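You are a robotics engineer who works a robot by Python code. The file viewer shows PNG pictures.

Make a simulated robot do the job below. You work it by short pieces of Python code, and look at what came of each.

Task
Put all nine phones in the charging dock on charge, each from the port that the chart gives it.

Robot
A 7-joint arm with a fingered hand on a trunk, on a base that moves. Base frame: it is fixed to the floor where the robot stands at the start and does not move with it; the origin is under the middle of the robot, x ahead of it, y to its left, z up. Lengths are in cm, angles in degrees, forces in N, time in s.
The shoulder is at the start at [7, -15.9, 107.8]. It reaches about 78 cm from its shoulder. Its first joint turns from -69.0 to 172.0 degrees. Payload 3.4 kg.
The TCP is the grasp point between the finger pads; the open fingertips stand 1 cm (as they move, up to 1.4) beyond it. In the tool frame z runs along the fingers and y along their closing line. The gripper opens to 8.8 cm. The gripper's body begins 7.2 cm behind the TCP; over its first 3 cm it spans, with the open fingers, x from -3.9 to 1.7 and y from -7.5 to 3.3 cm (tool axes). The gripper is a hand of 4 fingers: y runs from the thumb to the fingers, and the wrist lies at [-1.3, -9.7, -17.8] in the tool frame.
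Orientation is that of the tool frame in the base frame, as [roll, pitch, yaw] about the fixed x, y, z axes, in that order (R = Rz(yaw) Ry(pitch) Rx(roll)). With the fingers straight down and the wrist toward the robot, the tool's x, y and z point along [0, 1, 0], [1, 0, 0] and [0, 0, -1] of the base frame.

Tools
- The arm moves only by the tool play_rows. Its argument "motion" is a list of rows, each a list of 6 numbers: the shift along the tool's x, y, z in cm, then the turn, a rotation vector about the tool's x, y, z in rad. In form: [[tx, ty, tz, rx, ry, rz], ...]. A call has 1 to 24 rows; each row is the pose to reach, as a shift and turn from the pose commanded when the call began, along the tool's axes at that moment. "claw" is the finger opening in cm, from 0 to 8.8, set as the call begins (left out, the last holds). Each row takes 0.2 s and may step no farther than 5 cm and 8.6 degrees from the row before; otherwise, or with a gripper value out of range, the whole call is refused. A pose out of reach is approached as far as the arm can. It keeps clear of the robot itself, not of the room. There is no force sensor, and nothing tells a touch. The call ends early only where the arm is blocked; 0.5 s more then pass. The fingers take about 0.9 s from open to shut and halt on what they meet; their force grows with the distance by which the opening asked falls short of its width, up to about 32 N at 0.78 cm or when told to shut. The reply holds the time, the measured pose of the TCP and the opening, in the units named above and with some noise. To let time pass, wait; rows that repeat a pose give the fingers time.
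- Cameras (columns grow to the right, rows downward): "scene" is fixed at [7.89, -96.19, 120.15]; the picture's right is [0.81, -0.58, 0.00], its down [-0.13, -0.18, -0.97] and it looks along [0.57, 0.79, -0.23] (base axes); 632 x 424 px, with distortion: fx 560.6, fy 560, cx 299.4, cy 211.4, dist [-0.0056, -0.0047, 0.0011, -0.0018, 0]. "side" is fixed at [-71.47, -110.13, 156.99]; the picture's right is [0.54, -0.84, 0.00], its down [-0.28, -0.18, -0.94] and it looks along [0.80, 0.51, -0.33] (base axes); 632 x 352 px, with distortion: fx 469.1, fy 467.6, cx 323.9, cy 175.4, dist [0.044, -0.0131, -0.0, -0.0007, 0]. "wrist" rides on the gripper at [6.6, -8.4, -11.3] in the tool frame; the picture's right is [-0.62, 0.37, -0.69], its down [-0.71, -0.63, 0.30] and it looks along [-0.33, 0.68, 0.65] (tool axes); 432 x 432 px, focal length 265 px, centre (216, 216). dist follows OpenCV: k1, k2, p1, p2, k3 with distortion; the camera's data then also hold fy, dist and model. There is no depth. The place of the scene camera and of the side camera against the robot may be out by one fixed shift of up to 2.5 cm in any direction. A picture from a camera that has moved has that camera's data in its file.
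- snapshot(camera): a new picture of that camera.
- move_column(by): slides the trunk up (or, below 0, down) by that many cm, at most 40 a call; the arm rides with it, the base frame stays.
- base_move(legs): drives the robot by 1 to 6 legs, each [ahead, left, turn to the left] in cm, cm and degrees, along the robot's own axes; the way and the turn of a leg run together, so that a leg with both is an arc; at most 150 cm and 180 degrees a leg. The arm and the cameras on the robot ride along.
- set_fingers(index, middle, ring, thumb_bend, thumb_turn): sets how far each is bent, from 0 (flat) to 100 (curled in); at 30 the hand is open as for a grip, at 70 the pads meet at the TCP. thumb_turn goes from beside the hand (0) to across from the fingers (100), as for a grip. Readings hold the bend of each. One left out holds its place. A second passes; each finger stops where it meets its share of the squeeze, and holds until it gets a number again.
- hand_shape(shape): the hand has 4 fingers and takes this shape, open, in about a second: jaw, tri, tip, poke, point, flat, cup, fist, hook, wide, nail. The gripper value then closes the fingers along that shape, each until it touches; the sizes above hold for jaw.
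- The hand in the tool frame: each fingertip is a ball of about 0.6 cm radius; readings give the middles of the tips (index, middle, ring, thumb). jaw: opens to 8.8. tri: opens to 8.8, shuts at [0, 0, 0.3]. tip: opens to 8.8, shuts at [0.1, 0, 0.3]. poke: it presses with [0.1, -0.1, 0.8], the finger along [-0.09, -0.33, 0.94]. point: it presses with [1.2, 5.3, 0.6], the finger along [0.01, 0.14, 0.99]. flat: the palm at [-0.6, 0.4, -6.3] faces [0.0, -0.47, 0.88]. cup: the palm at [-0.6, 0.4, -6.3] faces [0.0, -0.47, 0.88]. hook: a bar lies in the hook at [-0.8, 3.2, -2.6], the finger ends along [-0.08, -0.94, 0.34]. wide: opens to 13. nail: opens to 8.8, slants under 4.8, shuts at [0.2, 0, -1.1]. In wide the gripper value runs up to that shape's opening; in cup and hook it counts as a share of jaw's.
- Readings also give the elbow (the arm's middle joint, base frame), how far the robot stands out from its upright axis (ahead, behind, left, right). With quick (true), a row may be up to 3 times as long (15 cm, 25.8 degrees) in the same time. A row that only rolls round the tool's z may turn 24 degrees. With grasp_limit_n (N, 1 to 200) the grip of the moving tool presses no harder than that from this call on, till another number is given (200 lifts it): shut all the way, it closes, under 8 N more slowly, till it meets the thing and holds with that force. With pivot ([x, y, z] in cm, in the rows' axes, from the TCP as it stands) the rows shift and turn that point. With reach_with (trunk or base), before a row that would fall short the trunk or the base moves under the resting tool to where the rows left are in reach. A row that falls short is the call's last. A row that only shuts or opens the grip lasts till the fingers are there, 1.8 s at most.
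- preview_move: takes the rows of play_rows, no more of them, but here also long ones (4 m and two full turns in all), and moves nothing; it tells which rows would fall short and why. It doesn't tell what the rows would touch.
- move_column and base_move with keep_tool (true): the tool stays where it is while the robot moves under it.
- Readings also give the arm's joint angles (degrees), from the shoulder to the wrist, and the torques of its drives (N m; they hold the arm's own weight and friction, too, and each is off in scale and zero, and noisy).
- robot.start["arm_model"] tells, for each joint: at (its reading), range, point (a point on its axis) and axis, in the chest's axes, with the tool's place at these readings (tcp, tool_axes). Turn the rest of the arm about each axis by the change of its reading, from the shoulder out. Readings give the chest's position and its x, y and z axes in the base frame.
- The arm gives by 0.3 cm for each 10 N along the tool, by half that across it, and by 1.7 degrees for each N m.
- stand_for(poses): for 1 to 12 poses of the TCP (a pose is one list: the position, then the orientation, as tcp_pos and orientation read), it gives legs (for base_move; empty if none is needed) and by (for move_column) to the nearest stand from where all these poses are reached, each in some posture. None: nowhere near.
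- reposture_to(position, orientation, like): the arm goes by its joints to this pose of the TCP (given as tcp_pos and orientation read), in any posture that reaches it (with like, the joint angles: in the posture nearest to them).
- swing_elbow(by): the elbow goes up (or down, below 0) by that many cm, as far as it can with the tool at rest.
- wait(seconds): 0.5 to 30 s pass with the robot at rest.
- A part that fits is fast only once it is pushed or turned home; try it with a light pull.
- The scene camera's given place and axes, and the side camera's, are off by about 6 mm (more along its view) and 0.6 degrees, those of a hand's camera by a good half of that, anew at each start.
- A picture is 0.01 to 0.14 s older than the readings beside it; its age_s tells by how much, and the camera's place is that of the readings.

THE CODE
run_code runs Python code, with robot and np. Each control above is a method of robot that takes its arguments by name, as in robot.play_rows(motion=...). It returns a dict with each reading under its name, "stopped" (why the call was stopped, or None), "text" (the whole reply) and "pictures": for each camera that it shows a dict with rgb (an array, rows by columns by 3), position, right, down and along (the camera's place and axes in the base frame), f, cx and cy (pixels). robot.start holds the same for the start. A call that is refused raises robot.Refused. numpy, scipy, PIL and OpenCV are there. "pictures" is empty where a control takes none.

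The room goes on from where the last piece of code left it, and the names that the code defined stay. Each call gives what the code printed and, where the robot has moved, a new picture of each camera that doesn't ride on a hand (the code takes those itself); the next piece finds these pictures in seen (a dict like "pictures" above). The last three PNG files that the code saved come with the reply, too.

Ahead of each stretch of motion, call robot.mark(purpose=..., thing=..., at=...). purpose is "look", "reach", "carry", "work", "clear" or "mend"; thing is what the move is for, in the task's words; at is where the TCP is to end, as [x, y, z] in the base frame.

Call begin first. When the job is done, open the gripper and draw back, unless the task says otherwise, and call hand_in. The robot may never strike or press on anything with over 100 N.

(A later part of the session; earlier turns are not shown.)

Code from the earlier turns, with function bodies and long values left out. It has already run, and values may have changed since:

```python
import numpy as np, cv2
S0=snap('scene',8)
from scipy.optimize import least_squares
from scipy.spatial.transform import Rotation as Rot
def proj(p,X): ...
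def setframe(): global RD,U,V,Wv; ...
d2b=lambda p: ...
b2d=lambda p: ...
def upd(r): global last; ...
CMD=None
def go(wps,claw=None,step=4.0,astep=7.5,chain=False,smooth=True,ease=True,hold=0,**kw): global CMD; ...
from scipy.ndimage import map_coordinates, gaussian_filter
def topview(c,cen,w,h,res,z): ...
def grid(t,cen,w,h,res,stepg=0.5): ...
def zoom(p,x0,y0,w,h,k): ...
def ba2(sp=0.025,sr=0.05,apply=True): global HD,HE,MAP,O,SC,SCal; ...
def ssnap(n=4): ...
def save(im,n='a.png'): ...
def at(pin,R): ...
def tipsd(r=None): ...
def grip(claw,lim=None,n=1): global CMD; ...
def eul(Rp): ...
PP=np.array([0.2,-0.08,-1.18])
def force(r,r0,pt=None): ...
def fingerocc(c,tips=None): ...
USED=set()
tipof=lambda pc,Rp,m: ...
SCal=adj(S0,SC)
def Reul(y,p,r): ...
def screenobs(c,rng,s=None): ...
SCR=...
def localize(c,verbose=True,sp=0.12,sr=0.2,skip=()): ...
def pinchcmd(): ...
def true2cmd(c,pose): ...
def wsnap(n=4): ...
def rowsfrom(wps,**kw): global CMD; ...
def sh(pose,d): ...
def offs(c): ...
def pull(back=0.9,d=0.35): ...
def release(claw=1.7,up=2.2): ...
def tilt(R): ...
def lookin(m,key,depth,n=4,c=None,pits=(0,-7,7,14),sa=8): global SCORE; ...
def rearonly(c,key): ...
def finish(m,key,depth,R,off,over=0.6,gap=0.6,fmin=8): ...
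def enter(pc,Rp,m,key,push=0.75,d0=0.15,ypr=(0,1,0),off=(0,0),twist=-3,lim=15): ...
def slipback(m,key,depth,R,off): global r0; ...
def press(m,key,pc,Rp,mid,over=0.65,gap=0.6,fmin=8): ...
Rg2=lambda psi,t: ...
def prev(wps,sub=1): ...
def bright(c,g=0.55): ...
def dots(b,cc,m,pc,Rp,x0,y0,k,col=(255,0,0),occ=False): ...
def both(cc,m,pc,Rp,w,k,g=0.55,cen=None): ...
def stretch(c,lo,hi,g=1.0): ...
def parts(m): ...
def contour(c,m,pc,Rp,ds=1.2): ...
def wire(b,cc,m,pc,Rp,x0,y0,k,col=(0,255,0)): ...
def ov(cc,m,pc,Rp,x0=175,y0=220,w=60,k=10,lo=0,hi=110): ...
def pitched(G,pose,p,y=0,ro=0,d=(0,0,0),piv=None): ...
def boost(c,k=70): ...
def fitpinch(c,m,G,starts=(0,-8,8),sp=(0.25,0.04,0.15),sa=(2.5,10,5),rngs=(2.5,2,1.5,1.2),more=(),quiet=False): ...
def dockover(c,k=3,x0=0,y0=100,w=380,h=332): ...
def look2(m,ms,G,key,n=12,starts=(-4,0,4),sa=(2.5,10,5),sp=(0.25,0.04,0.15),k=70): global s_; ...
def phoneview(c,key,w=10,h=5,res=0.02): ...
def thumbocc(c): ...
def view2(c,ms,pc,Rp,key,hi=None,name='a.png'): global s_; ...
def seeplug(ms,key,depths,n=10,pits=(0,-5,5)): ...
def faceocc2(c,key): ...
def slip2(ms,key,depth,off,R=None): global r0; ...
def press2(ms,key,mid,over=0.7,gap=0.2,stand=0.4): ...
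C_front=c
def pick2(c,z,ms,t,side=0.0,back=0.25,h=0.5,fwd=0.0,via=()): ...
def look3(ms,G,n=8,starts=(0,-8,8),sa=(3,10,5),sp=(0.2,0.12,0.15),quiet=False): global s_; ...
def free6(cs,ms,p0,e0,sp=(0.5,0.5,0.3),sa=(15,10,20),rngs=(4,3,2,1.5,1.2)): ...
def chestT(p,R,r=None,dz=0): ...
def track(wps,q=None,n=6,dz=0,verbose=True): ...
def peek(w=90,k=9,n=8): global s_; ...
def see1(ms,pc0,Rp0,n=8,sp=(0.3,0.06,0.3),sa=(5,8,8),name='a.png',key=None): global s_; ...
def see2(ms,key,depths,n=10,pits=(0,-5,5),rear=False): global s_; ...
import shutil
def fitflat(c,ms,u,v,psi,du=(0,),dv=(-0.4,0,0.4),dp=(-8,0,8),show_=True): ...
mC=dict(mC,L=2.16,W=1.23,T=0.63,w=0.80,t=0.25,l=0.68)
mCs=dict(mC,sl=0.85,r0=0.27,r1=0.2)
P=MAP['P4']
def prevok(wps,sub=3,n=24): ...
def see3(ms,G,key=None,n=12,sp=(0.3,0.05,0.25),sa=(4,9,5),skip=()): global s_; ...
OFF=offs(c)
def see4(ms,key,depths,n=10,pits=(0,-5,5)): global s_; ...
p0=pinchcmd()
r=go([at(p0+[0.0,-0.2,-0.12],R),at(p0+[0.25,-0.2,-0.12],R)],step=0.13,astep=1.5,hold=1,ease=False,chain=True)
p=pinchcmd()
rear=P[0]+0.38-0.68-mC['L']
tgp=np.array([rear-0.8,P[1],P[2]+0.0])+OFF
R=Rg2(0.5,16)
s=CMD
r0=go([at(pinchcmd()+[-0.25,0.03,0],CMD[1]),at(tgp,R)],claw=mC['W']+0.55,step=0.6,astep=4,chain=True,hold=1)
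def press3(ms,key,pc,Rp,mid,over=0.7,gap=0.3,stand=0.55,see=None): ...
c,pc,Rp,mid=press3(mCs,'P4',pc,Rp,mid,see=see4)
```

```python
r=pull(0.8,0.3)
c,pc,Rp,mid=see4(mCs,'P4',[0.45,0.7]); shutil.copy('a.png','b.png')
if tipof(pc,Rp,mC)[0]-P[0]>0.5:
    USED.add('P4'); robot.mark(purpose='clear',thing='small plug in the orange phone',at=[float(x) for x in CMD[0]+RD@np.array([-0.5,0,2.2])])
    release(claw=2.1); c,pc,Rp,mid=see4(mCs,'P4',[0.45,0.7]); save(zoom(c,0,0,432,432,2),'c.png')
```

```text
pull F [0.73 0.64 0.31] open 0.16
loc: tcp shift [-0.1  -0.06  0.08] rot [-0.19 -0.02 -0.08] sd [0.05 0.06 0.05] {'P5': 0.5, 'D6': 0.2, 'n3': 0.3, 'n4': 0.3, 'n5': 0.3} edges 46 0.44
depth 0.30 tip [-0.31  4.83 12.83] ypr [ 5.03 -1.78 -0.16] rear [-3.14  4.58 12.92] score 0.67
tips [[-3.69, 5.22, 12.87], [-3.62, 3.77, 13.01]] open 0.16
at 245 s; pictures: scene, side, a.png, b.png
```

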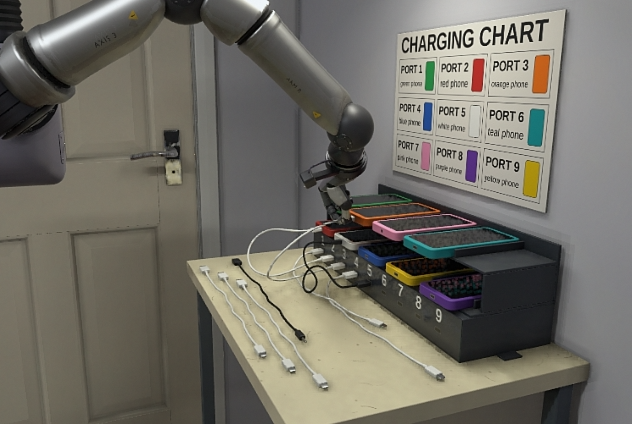

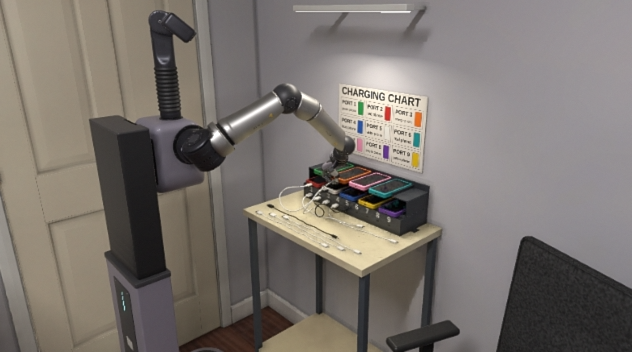

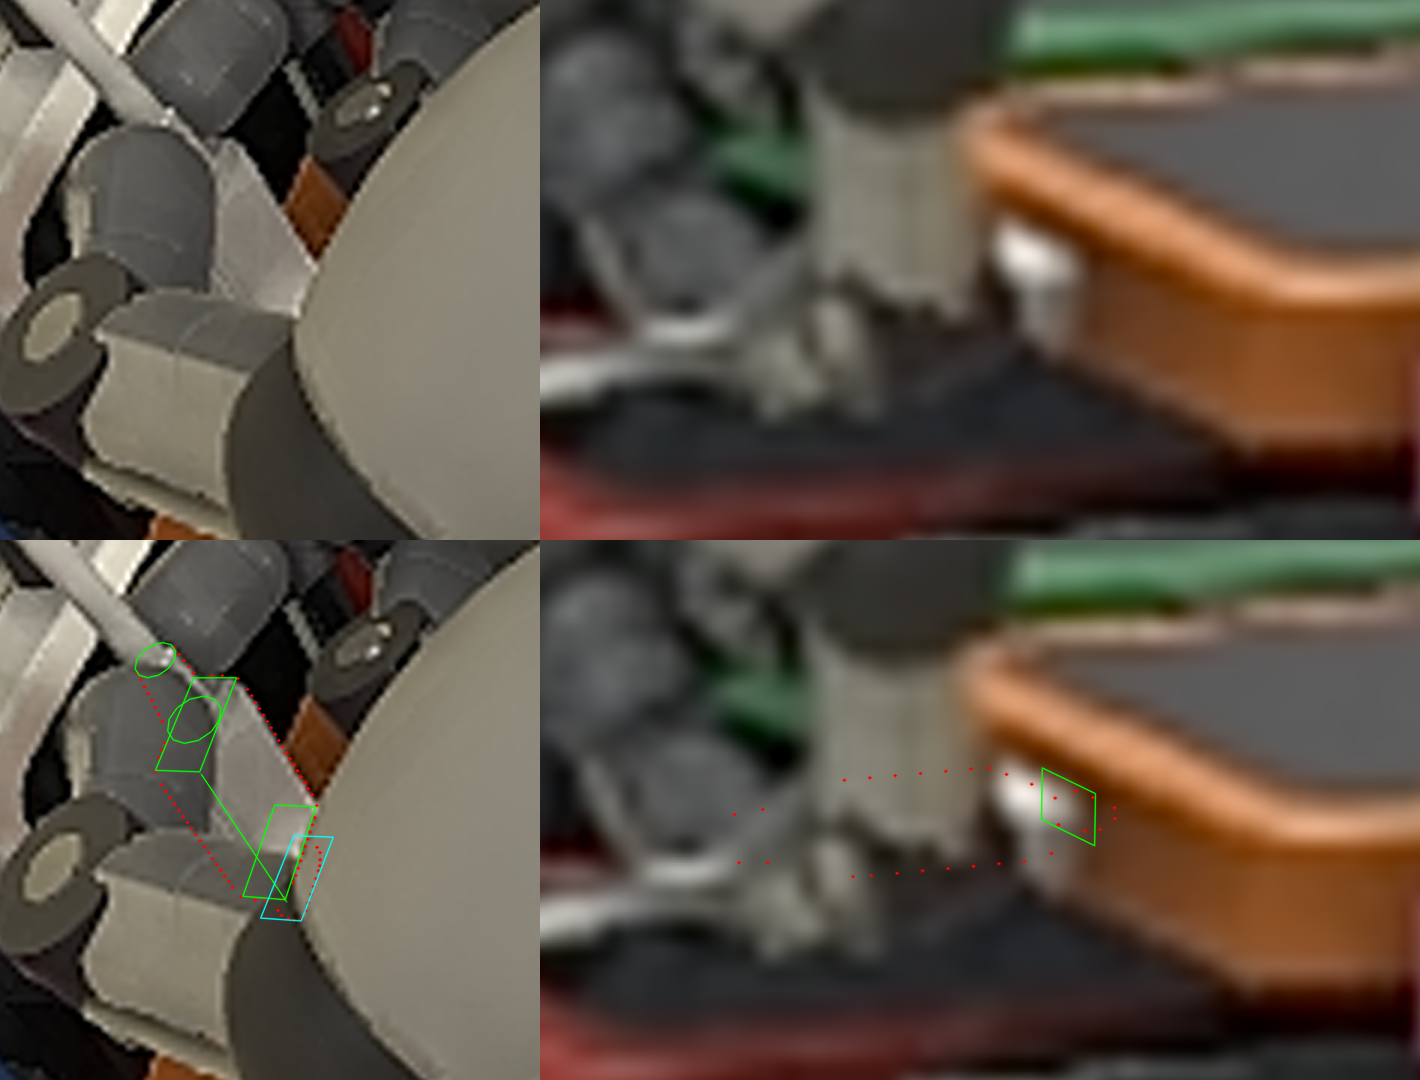

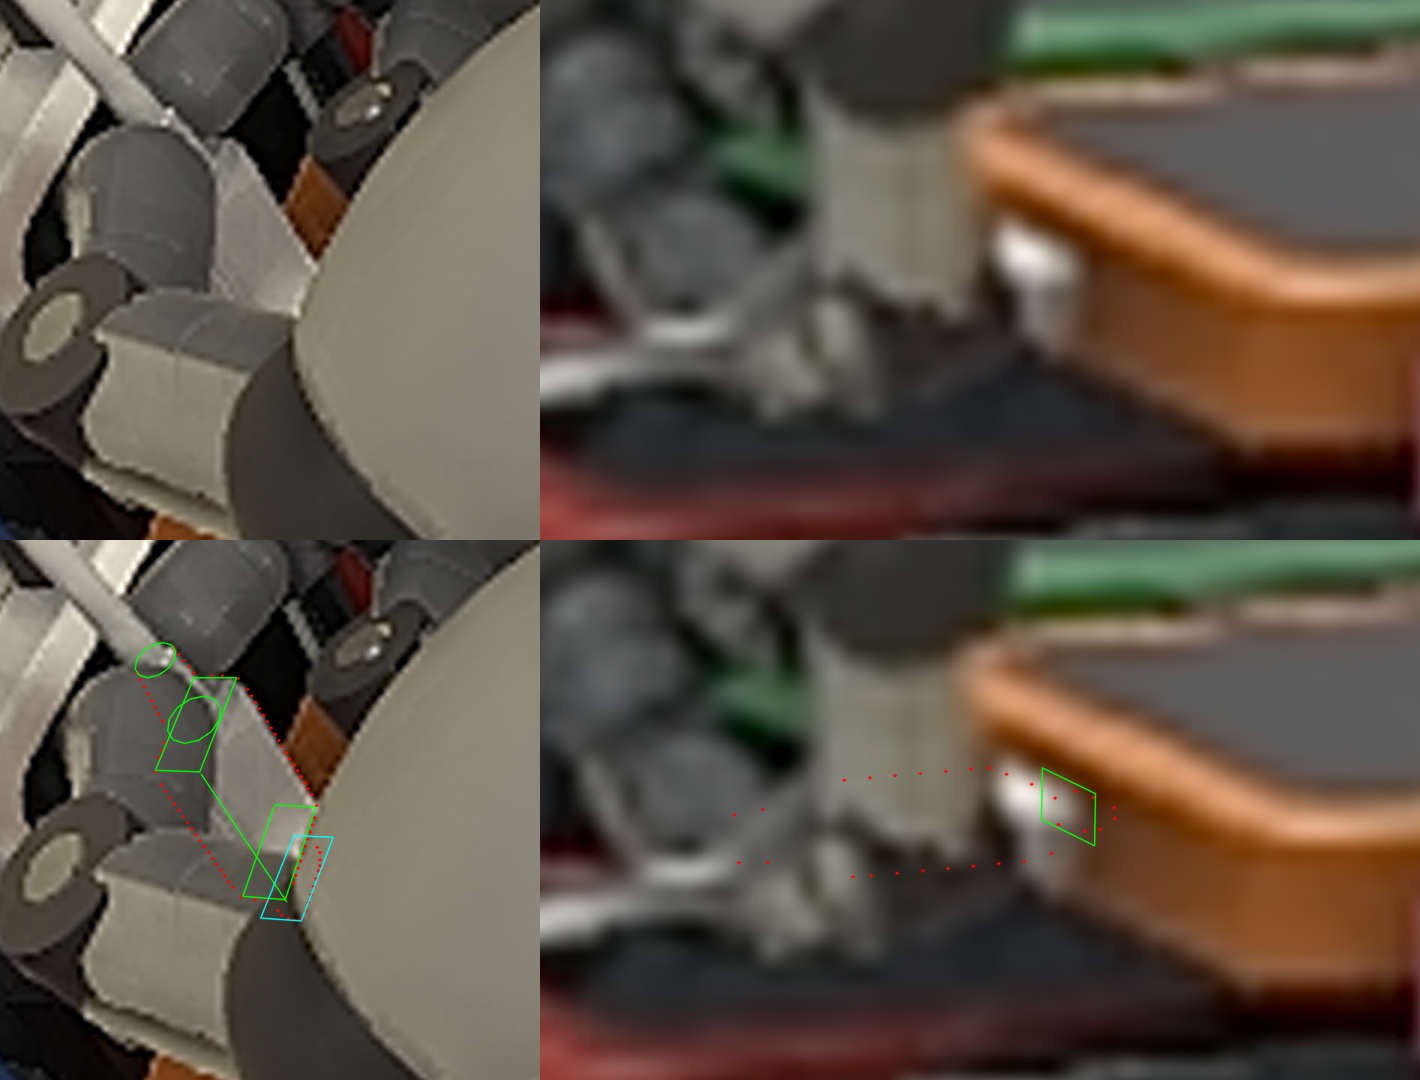

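```python
print(SCR)
s_=ssnap(16)
def phoneshift(i,s_,ref=None):
    "shift of a phone along u, from its near right corner in the scene picture"
    ref=ref or S0; P=MAP['P%d'%i]; pts=d2b([[P[0]+a,P[1]+b,P[2]+h] for a in(-0.1,2.0) for b in(-1.6,-3.9) for h in(-0.5,0.9)]); uv=proj(SCal,pts); M=np.zeros((424,632),np.uint8); cv2.fillConvexPoly(M,cv2.convexHull(np.round(uv).astype(np.int32)),1); ys,xs=np.nonzero(M)
    f=lambda c:[gaussian_filter(np.log(c['f32'][...,j]+20),0.7) for j in range(3)]; A,B=f(ref),f(s_); J=np.array([proj(SCal,pts.mean(0)+d)[0]-proj(SCal,pts.mean(0))[0] for d in(U,Wv)]).T
    def res(z):
        d=J@z; out=[]
        for a,b in zip(A,B):
            x=a[ys,xs]; y=map_coordinates(b,[ys+d[1],xs+d[0]],order=1); out.append((x-x.mean())-(y-y.mean()))
        return np.concatenate(out)
    r=min((least_squares(res,[u0,0.001],loss='soft_l1',f_scale=0.1,diff_step=None) for u0 in(-0.4,0.01)),key=lambda r:r.cost); return r.x
for i in range(1,10): print(i,phoneshift(i,s_))
uv=proj(s_,d2b(P))[0]; x0,y0=int(uv[0]-20),int(uv[1]-14)
save(np.vstack([zoom(bright(q,0.75),x0,y0,60,28,18) for q in(S0,s_)]))
```

```text
{'a': 3.3643893108561325, 'uf': 0.13278341580356878, 'r': 0.6284236478385701, 'z': 0.7013544955799299}
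1 [-0.06  0.03]
2 [0.11 0.08]
3 [-0.06 -0.03]
4 [-0.03 -0.02]
5 [-0.    0.01]
6 [ 0.01 -0.01]
7 [ 0. -0.]
8 [ 0.02 -0.01]
9 [ 0. -0.]
at 245 s; pictures: a.png
```

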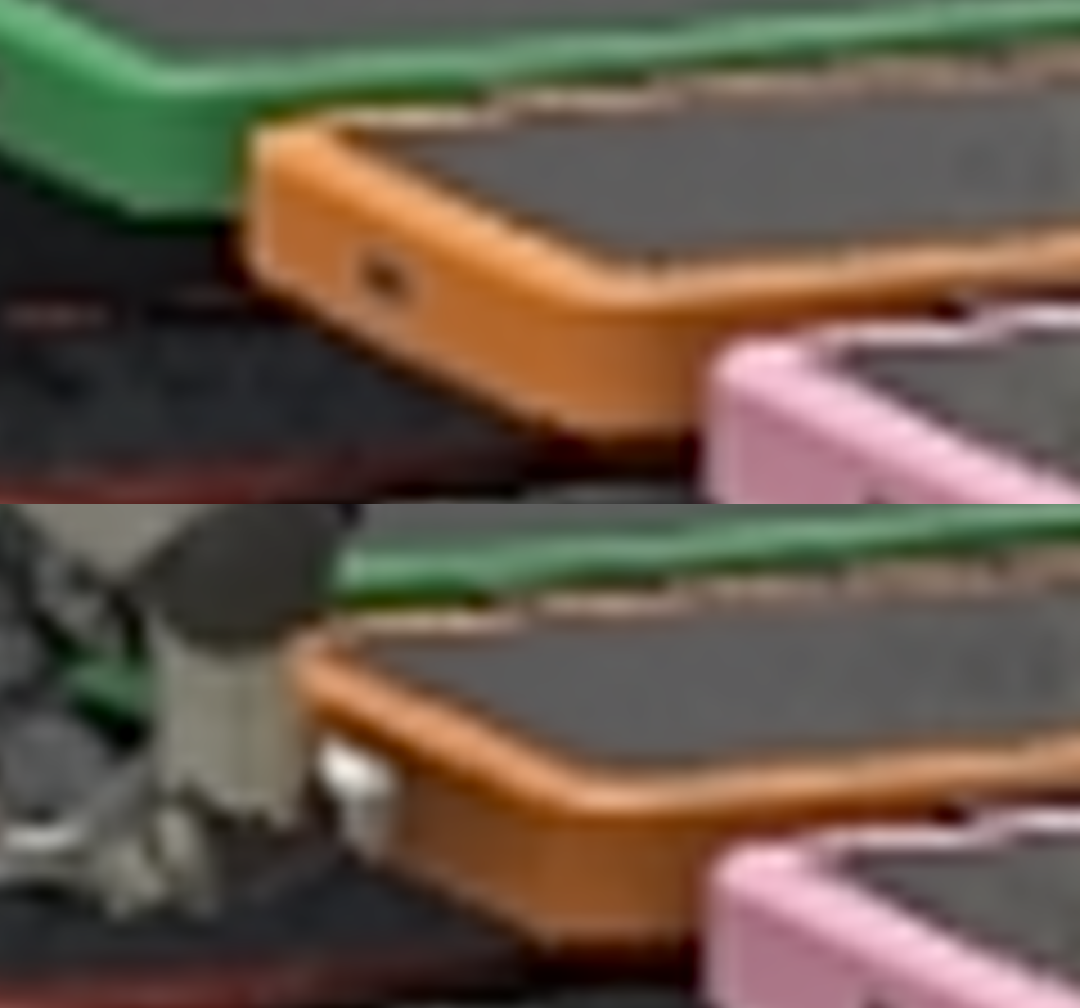

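```python
USED.add('P4'); robot.mark(purpose='clear',thing='small plug in the orange phone',at=[float(x) for x in CMD[0]+RD@np.array([-0.5,0,2.2])])
_so0=screenobs if '_so0' not in globals() else _so0
def screenobs(c,rng,s=None): return [o for o in _so0(c,rng,s) if 'P%d'%o[0] not in USED]
release(claw=2.1); c,pc,Rp,mid=see4(mCs,'P4',[0.3,0.5]); save(zoom(c,0,0,432,432,2),'c.png')
q=dict(C_front); q['occ']=[]; boost(q,80)
for ro in (-40,0,40): z6=free6([q,s_],mCs,[-4.3,-9.9,0.55],[-72,0,ro],sa=(12,8,25))
pcI,RpI=d2b(z6[:3]),Reul(*z6[3:]); uw=proj(q,pcI)[0]; us=proj(s_,pcI)[0]; x0,y0=int(us[0]-25),int(us[1]-12); a=zoom(bright(s_,0.9),x0,y0,44,24,20)
save(np.hstack([ov(q,mCs,pcI,RpI,x0=int(uw[0]-30),y0=int(uw[1]-30),w=60,k=8,hi=255),np.vstack([a,dots(a.copy(),s_,mCs,pcI,RpI,x0,y0,20)])]),'b.png')
```

```text
loc: tcp shift [-0.11  0.03 -0.  ] rot [-0.3   0.04 -0.22] sd [0.05 0.07 0.07] {'P5': 0.1, 'D6': 0.1, 'n4': 0.5, 'n5': 0.4} edges 31 0.07
depth 0.53 tip [-0.08  4.75 12.86] ypr [0.82 4.13 0.83] rear [-2.91  4.71 12.66] score 0.57
tips [[-4.14, 6.57, 14.97], [-4.15, 3.08, 15.01]] open 2.18
[ -4.51  -9.69   0.47 -70.31   2.91 -23.99] sd [0.12 0.06 0.06 4.69 2.43 3.22] rms 0.28 dil 0.13
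[ -4.3   -9.95   0.41 -64.38  -0.47 -26.68] sd [0.12 0.08 0.06 4.68 2.4  2.75] rms 0.33 dil -0.18
[ -4.64 -10.     0.44 -73.68   0.87  17.64] sd [0.08 0.04 0.05 2.65 1.3  5.09] rms 0.26 dil -0.35
at 247 s; pictures: scene, side, a.png, c.png, b.png
```

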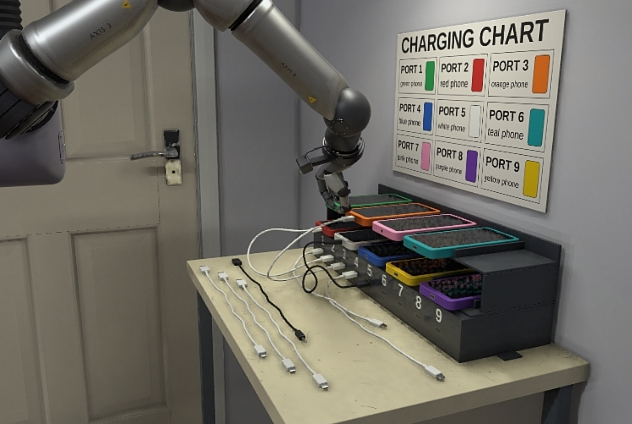

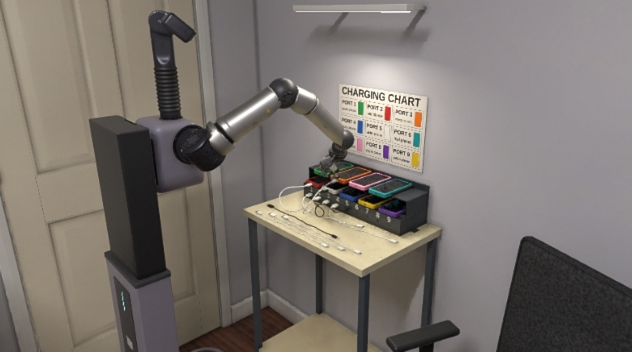

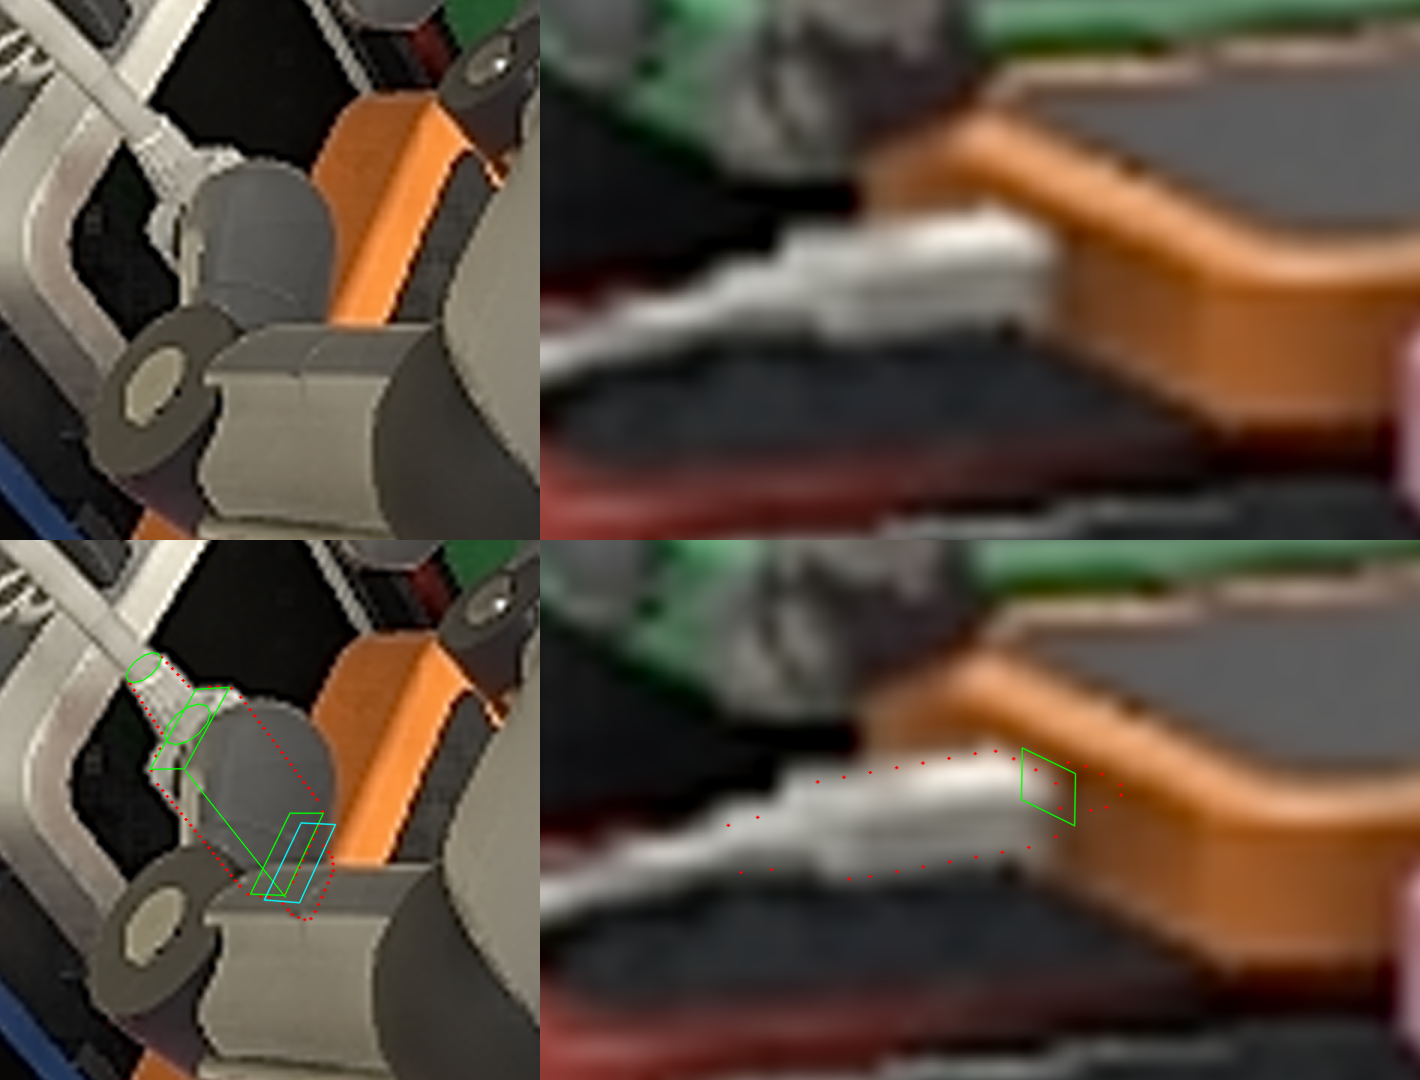

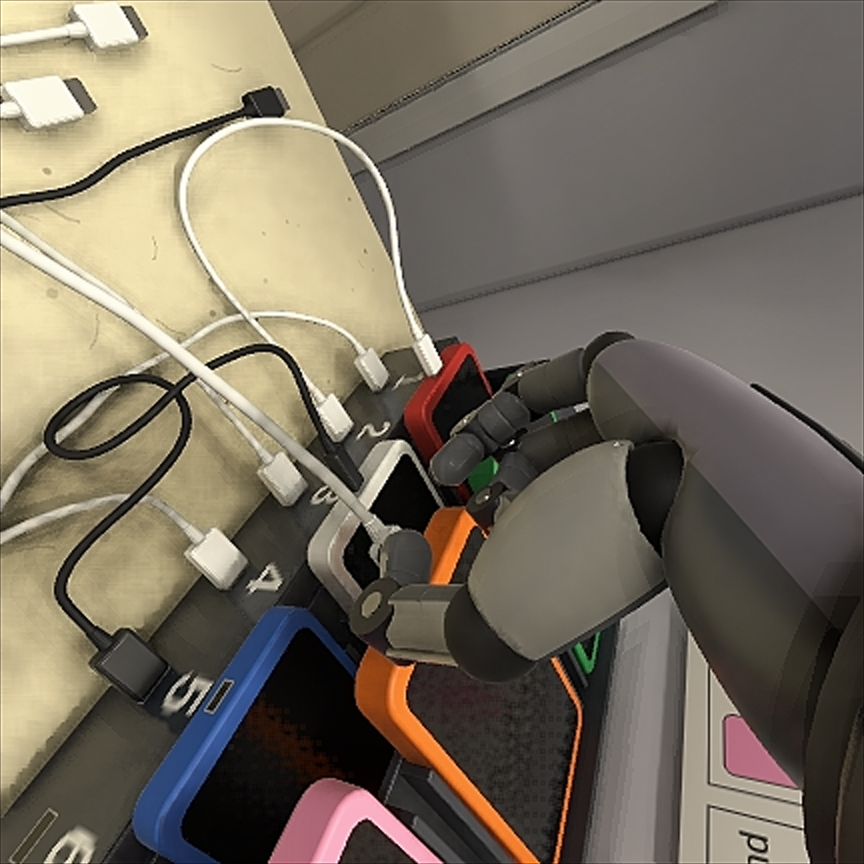

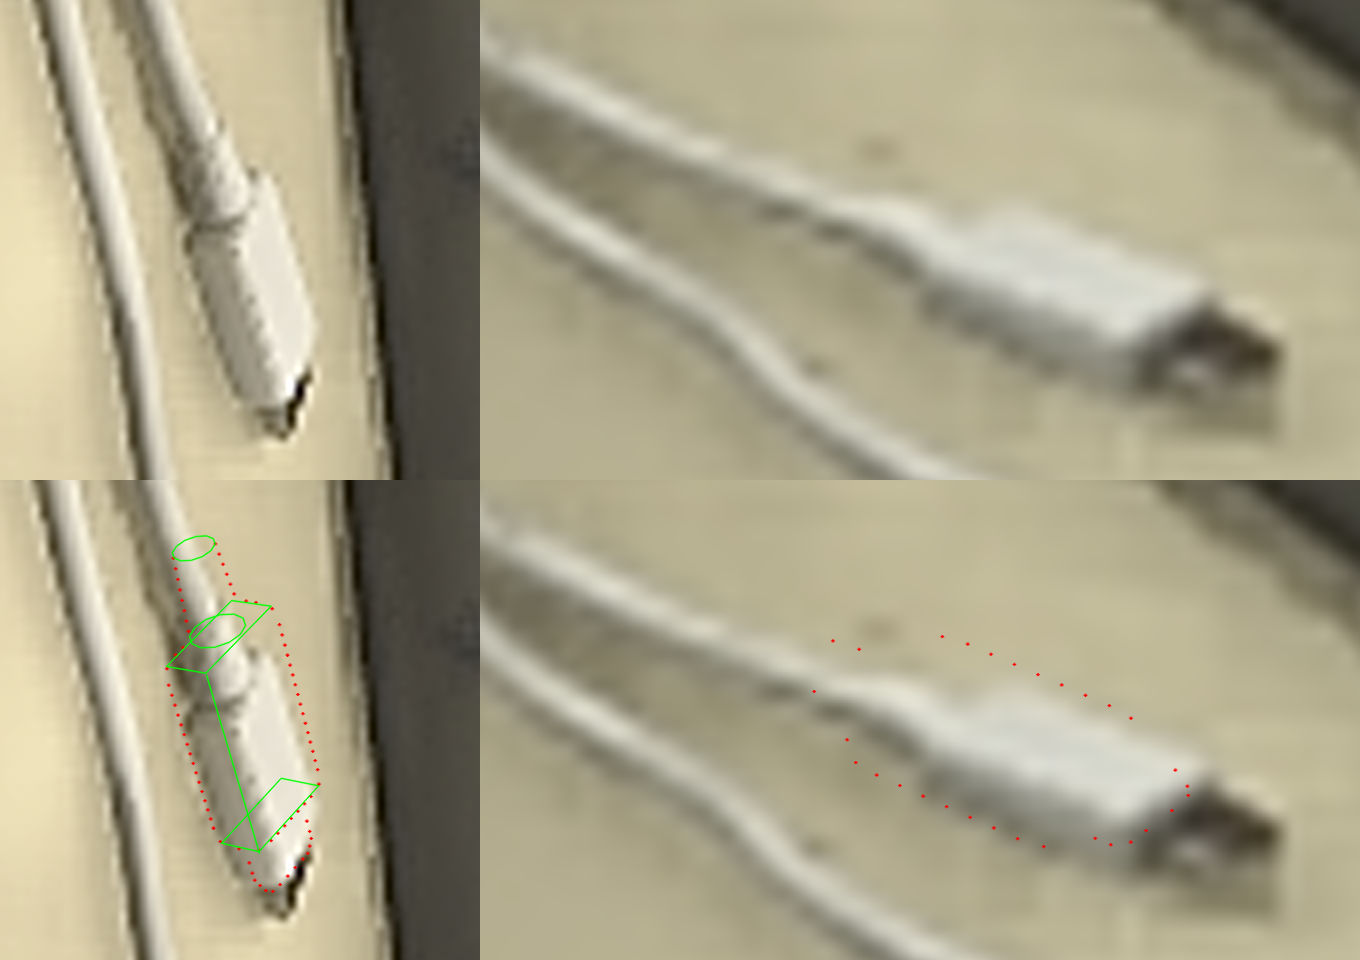

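```python
zI=fitflat(q,mCs,-4.1,-10.6,-72,du=(-0.2,0,0.2),show_=False)
hv=at([-6.9,-4.8,2.8],Rg2(-83,10))
W_=[at([-7,0.5,14.5],Rg2(-30,15)),at([-7.2,-4.3,8],Rg2(-75,13)),hv]; pv=prevok(W_); print(pv)
if pv[1].startswith('every'):
    robot.mark(purpose='reach',thing='cable from port 1, behind its small plug',at=[float(x) for x in hv[0]])
    r0=go(W_,chain=True,hold=1,claw=1.5)
    c=fingerocc(localize(wsnap(8),sr=0.3)); boost(c,80); c['occ']=[thumbocc(c)]
    t=grid(topview(c,(-6.5,-5),16,9,0.012,0.3),(-6.5,-5),16,9,0.012)
    save(zoom(c,0,0,432,432,2)); save(t,'b.png'); s_=ssnap(12); save(grid(topview(s_,(-6.5,-5),16,9,0.012,0.3),(-6.5,-5),16,9,0.012),'c.png')
```

```text
on table [ -4.34 -10.52 -68.88] score 0.63
(13, 'every row is in reach')
rows 13 t 250.5 tcp [-6.86 -5.21  1.65] err [-0.09 -0.02 -0.02] ang 0.28 open 1.58 q [114, 53, 28, 102, 41, 30, -106]
loc: tcp shift [-0.06  0.05 -0.02] rot [-0.06  0.08 -0.01] sd [0.08 0.07 0.08] {'P5': 0.0, 'n4': 0.2, 'n5': 0.1} edges 0
at 250 s; pictures: scene, side, a.png, b.png, c.png
```

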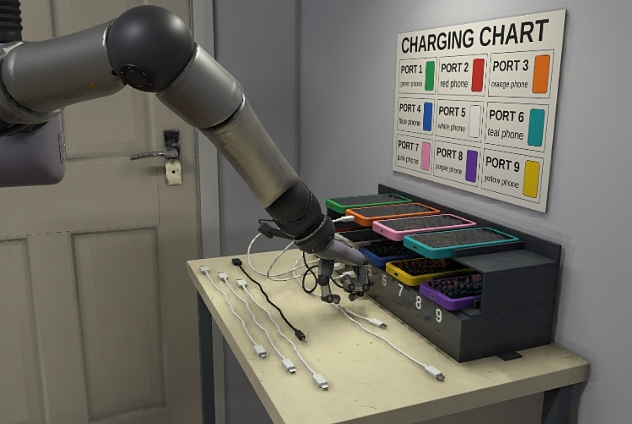

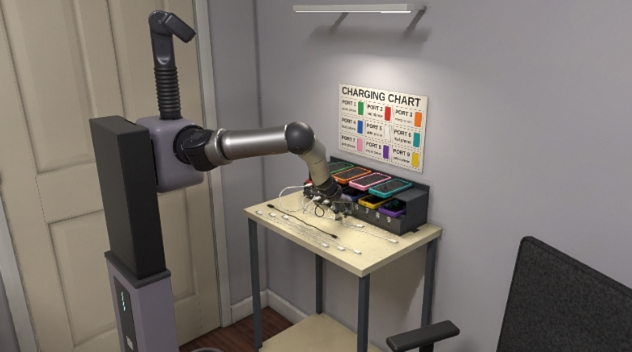

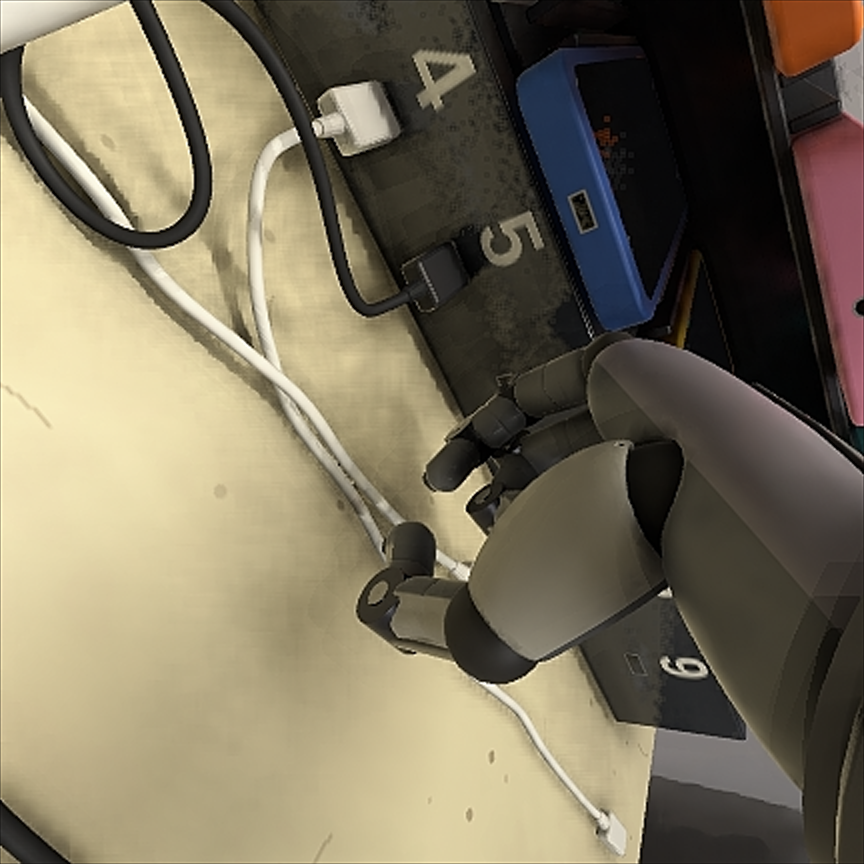

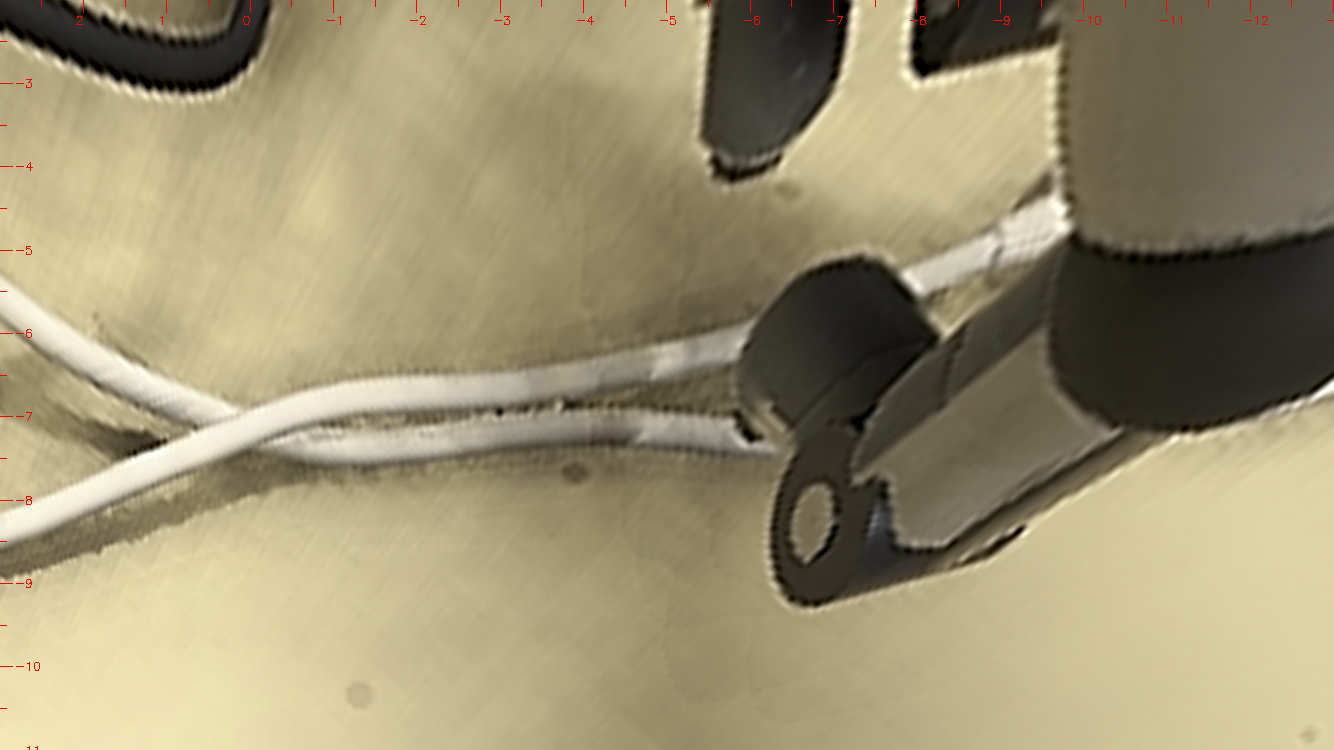

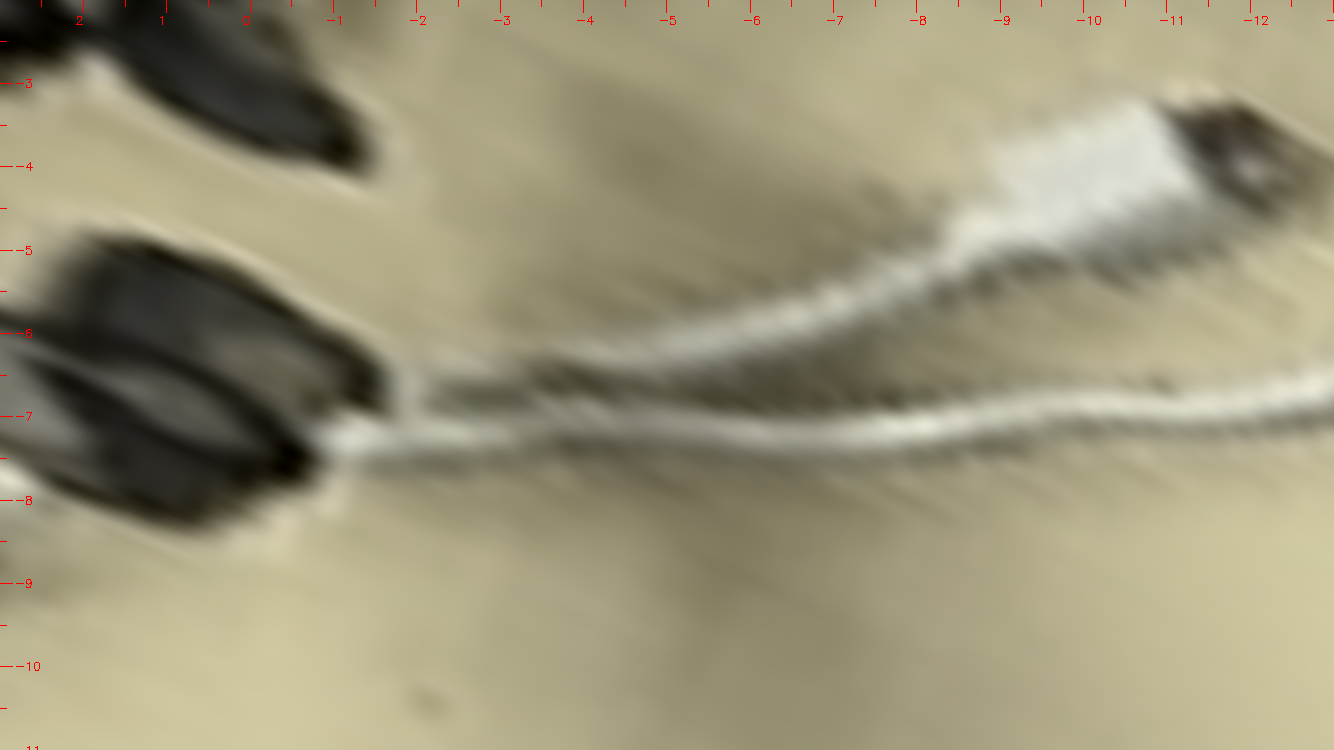

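```python
R=Rg2(-84,8); g=np.array([-6.62,-4.1,0])
r=go([true2cmd(c,at(g+[0,0,1.7],R)),true2cmd(c,at(g+[0,0,0.95],R))],step=0.8,astep=5,chain=True); print('down',tipsd().round(2).tolist(),force(r,r0,PP)[0])
r=grip(0,4,n=2); print(force(r,r0,PP)[0])
c=peek(100,8)
```

```text
rows 3 t 251.5 tcp [-6.43 -4.66 -0.09] err [-0.07 -0.18  0.06] ang 0.41 open 1.58 q [109, 52, 31, 99, 38, 28, -102]
down [[-5.05, -4.16, 0.87], [-8.04, -4.48, 1.04]] [ 1.15  0.13 -2.77]
grip t 253.1 None open 0.0 tips [0.48, 0.38, -0.97] [0.35, -0.78, -1.11] dock [[-6.08, -4.0, 0.78], [-7.22, -4.23, 0.93]]
[ 4.63  0.33 -6.  ]
loc: tcp shift [-0.03  0.16 -0.04] rot [-0.16  0.06  0.08] sd [0.07 0.07 0.04] {'P5': 0.1, 'D8': 0.0, 'n4': 0.3, 'n5': 0.1} edges 0 
true tips [[-6.11, -3.84, 0.74], [-7.25, -4.07, 0.9]]
at 253 s; pictures: scene, side, a.png
```

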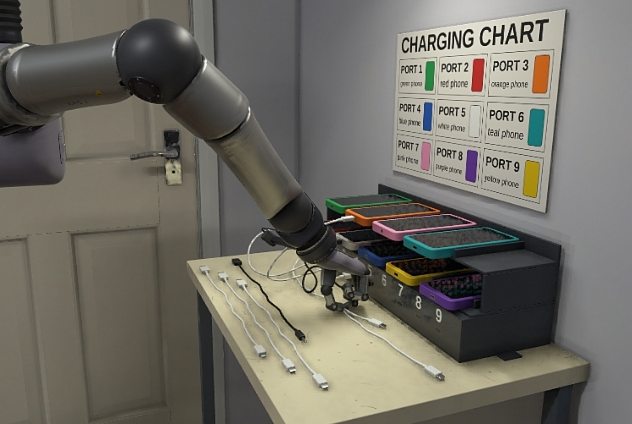

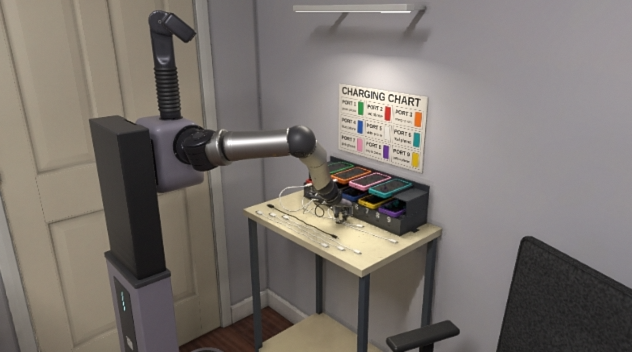

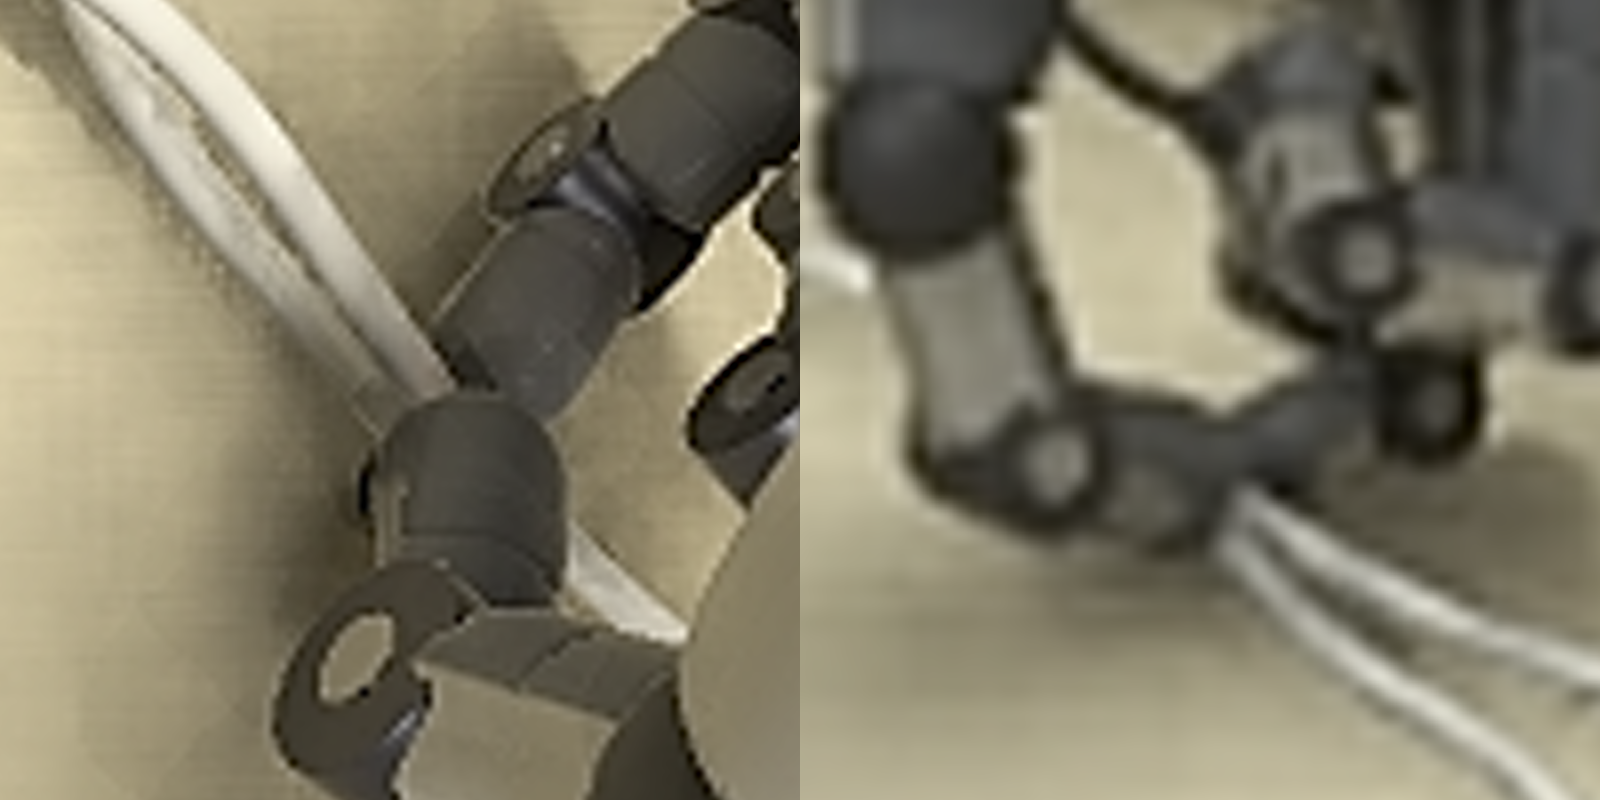

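```python
tg=at([-12.0,-3.6,1.0],Rg2(-92,6))
robot.mark(purpose='carry',thing='small end of the cable from port 1, out from the dock',at=[float(x) for x in tg[0]])
s=CMD; r=rowsfrom([sh(s,[0,0,0.6]),sh(s,[-0.2,0,1.3])]); print(last['opening'],last['fingertips'][0],last['fingertips'][3])
c=peek(130,6)
```

```text
0.0 [0.48, 0.38, -0.97] [0.35, -0.78, -1.11]
loc: tcp shift [-0.1   0.03  0.05] rot [-0.08  0.04 -0.02] sd [0.07 0.07 0.09] {'P5': 0.1, 'n4': 0.3, 'n5': 0.1} edges 0 
true tips [[-6.29, -3.84, 2.01], [-7.43, -4.07, 2.16]]
at 254 s; pictures: scene, side, a.png
```

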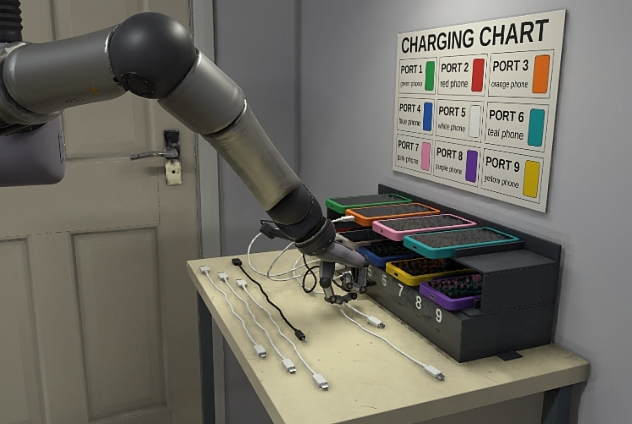

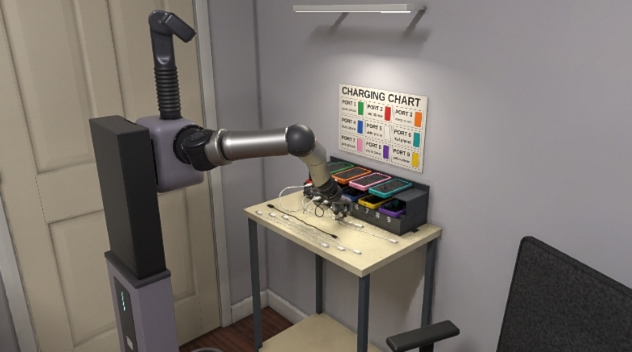

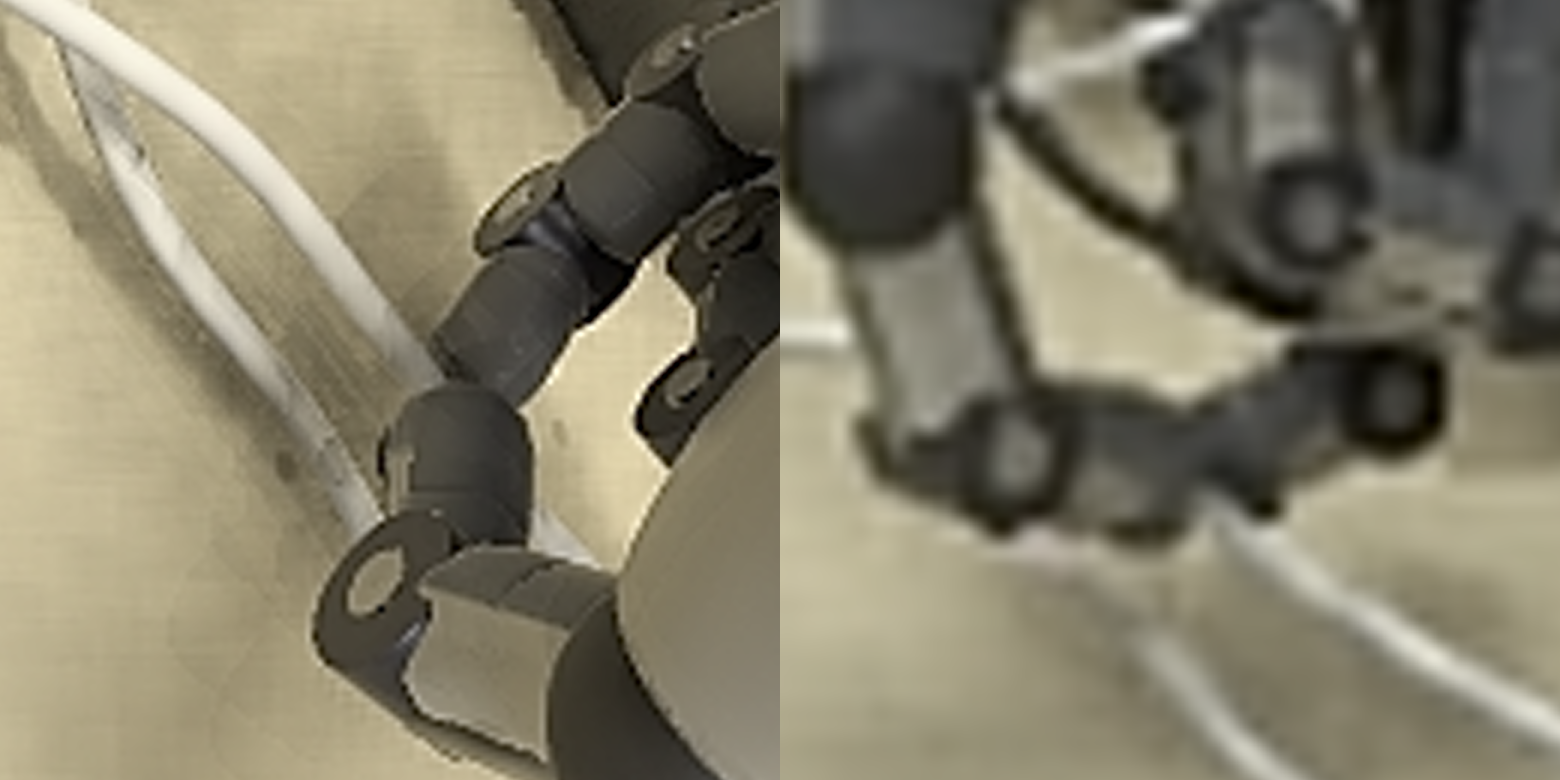

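```python
W_=[at([-7.8,-4.0,3.3],Rg2(-86,8)),at([-11.3,-3.7,3.0],Rg2(-91,6)),tg]; print(prevok(W_))
r=go(W_,chain=True,step=2.2)
s_=ssnap(8); save(grid(topview(s_,(-9.5,-9),16,12,0.014,0.3),(-9.5,-9),16,12,0.014),'a.png'); save(zoom(bright(s_,0.8),270,250,140,100,8),'b.png')
```

```text
(3, 'every row is in reach')
rows 4 t 255.6 tcp [-11.94  -4.12  -0.18] err [-0.01 -0.19 -0.03] ang 0.29 open 0.0 q [111, 62, 31, 113, 30, 40, -93]
at 256 s; pictures: scene, side, a.png, b.png
```

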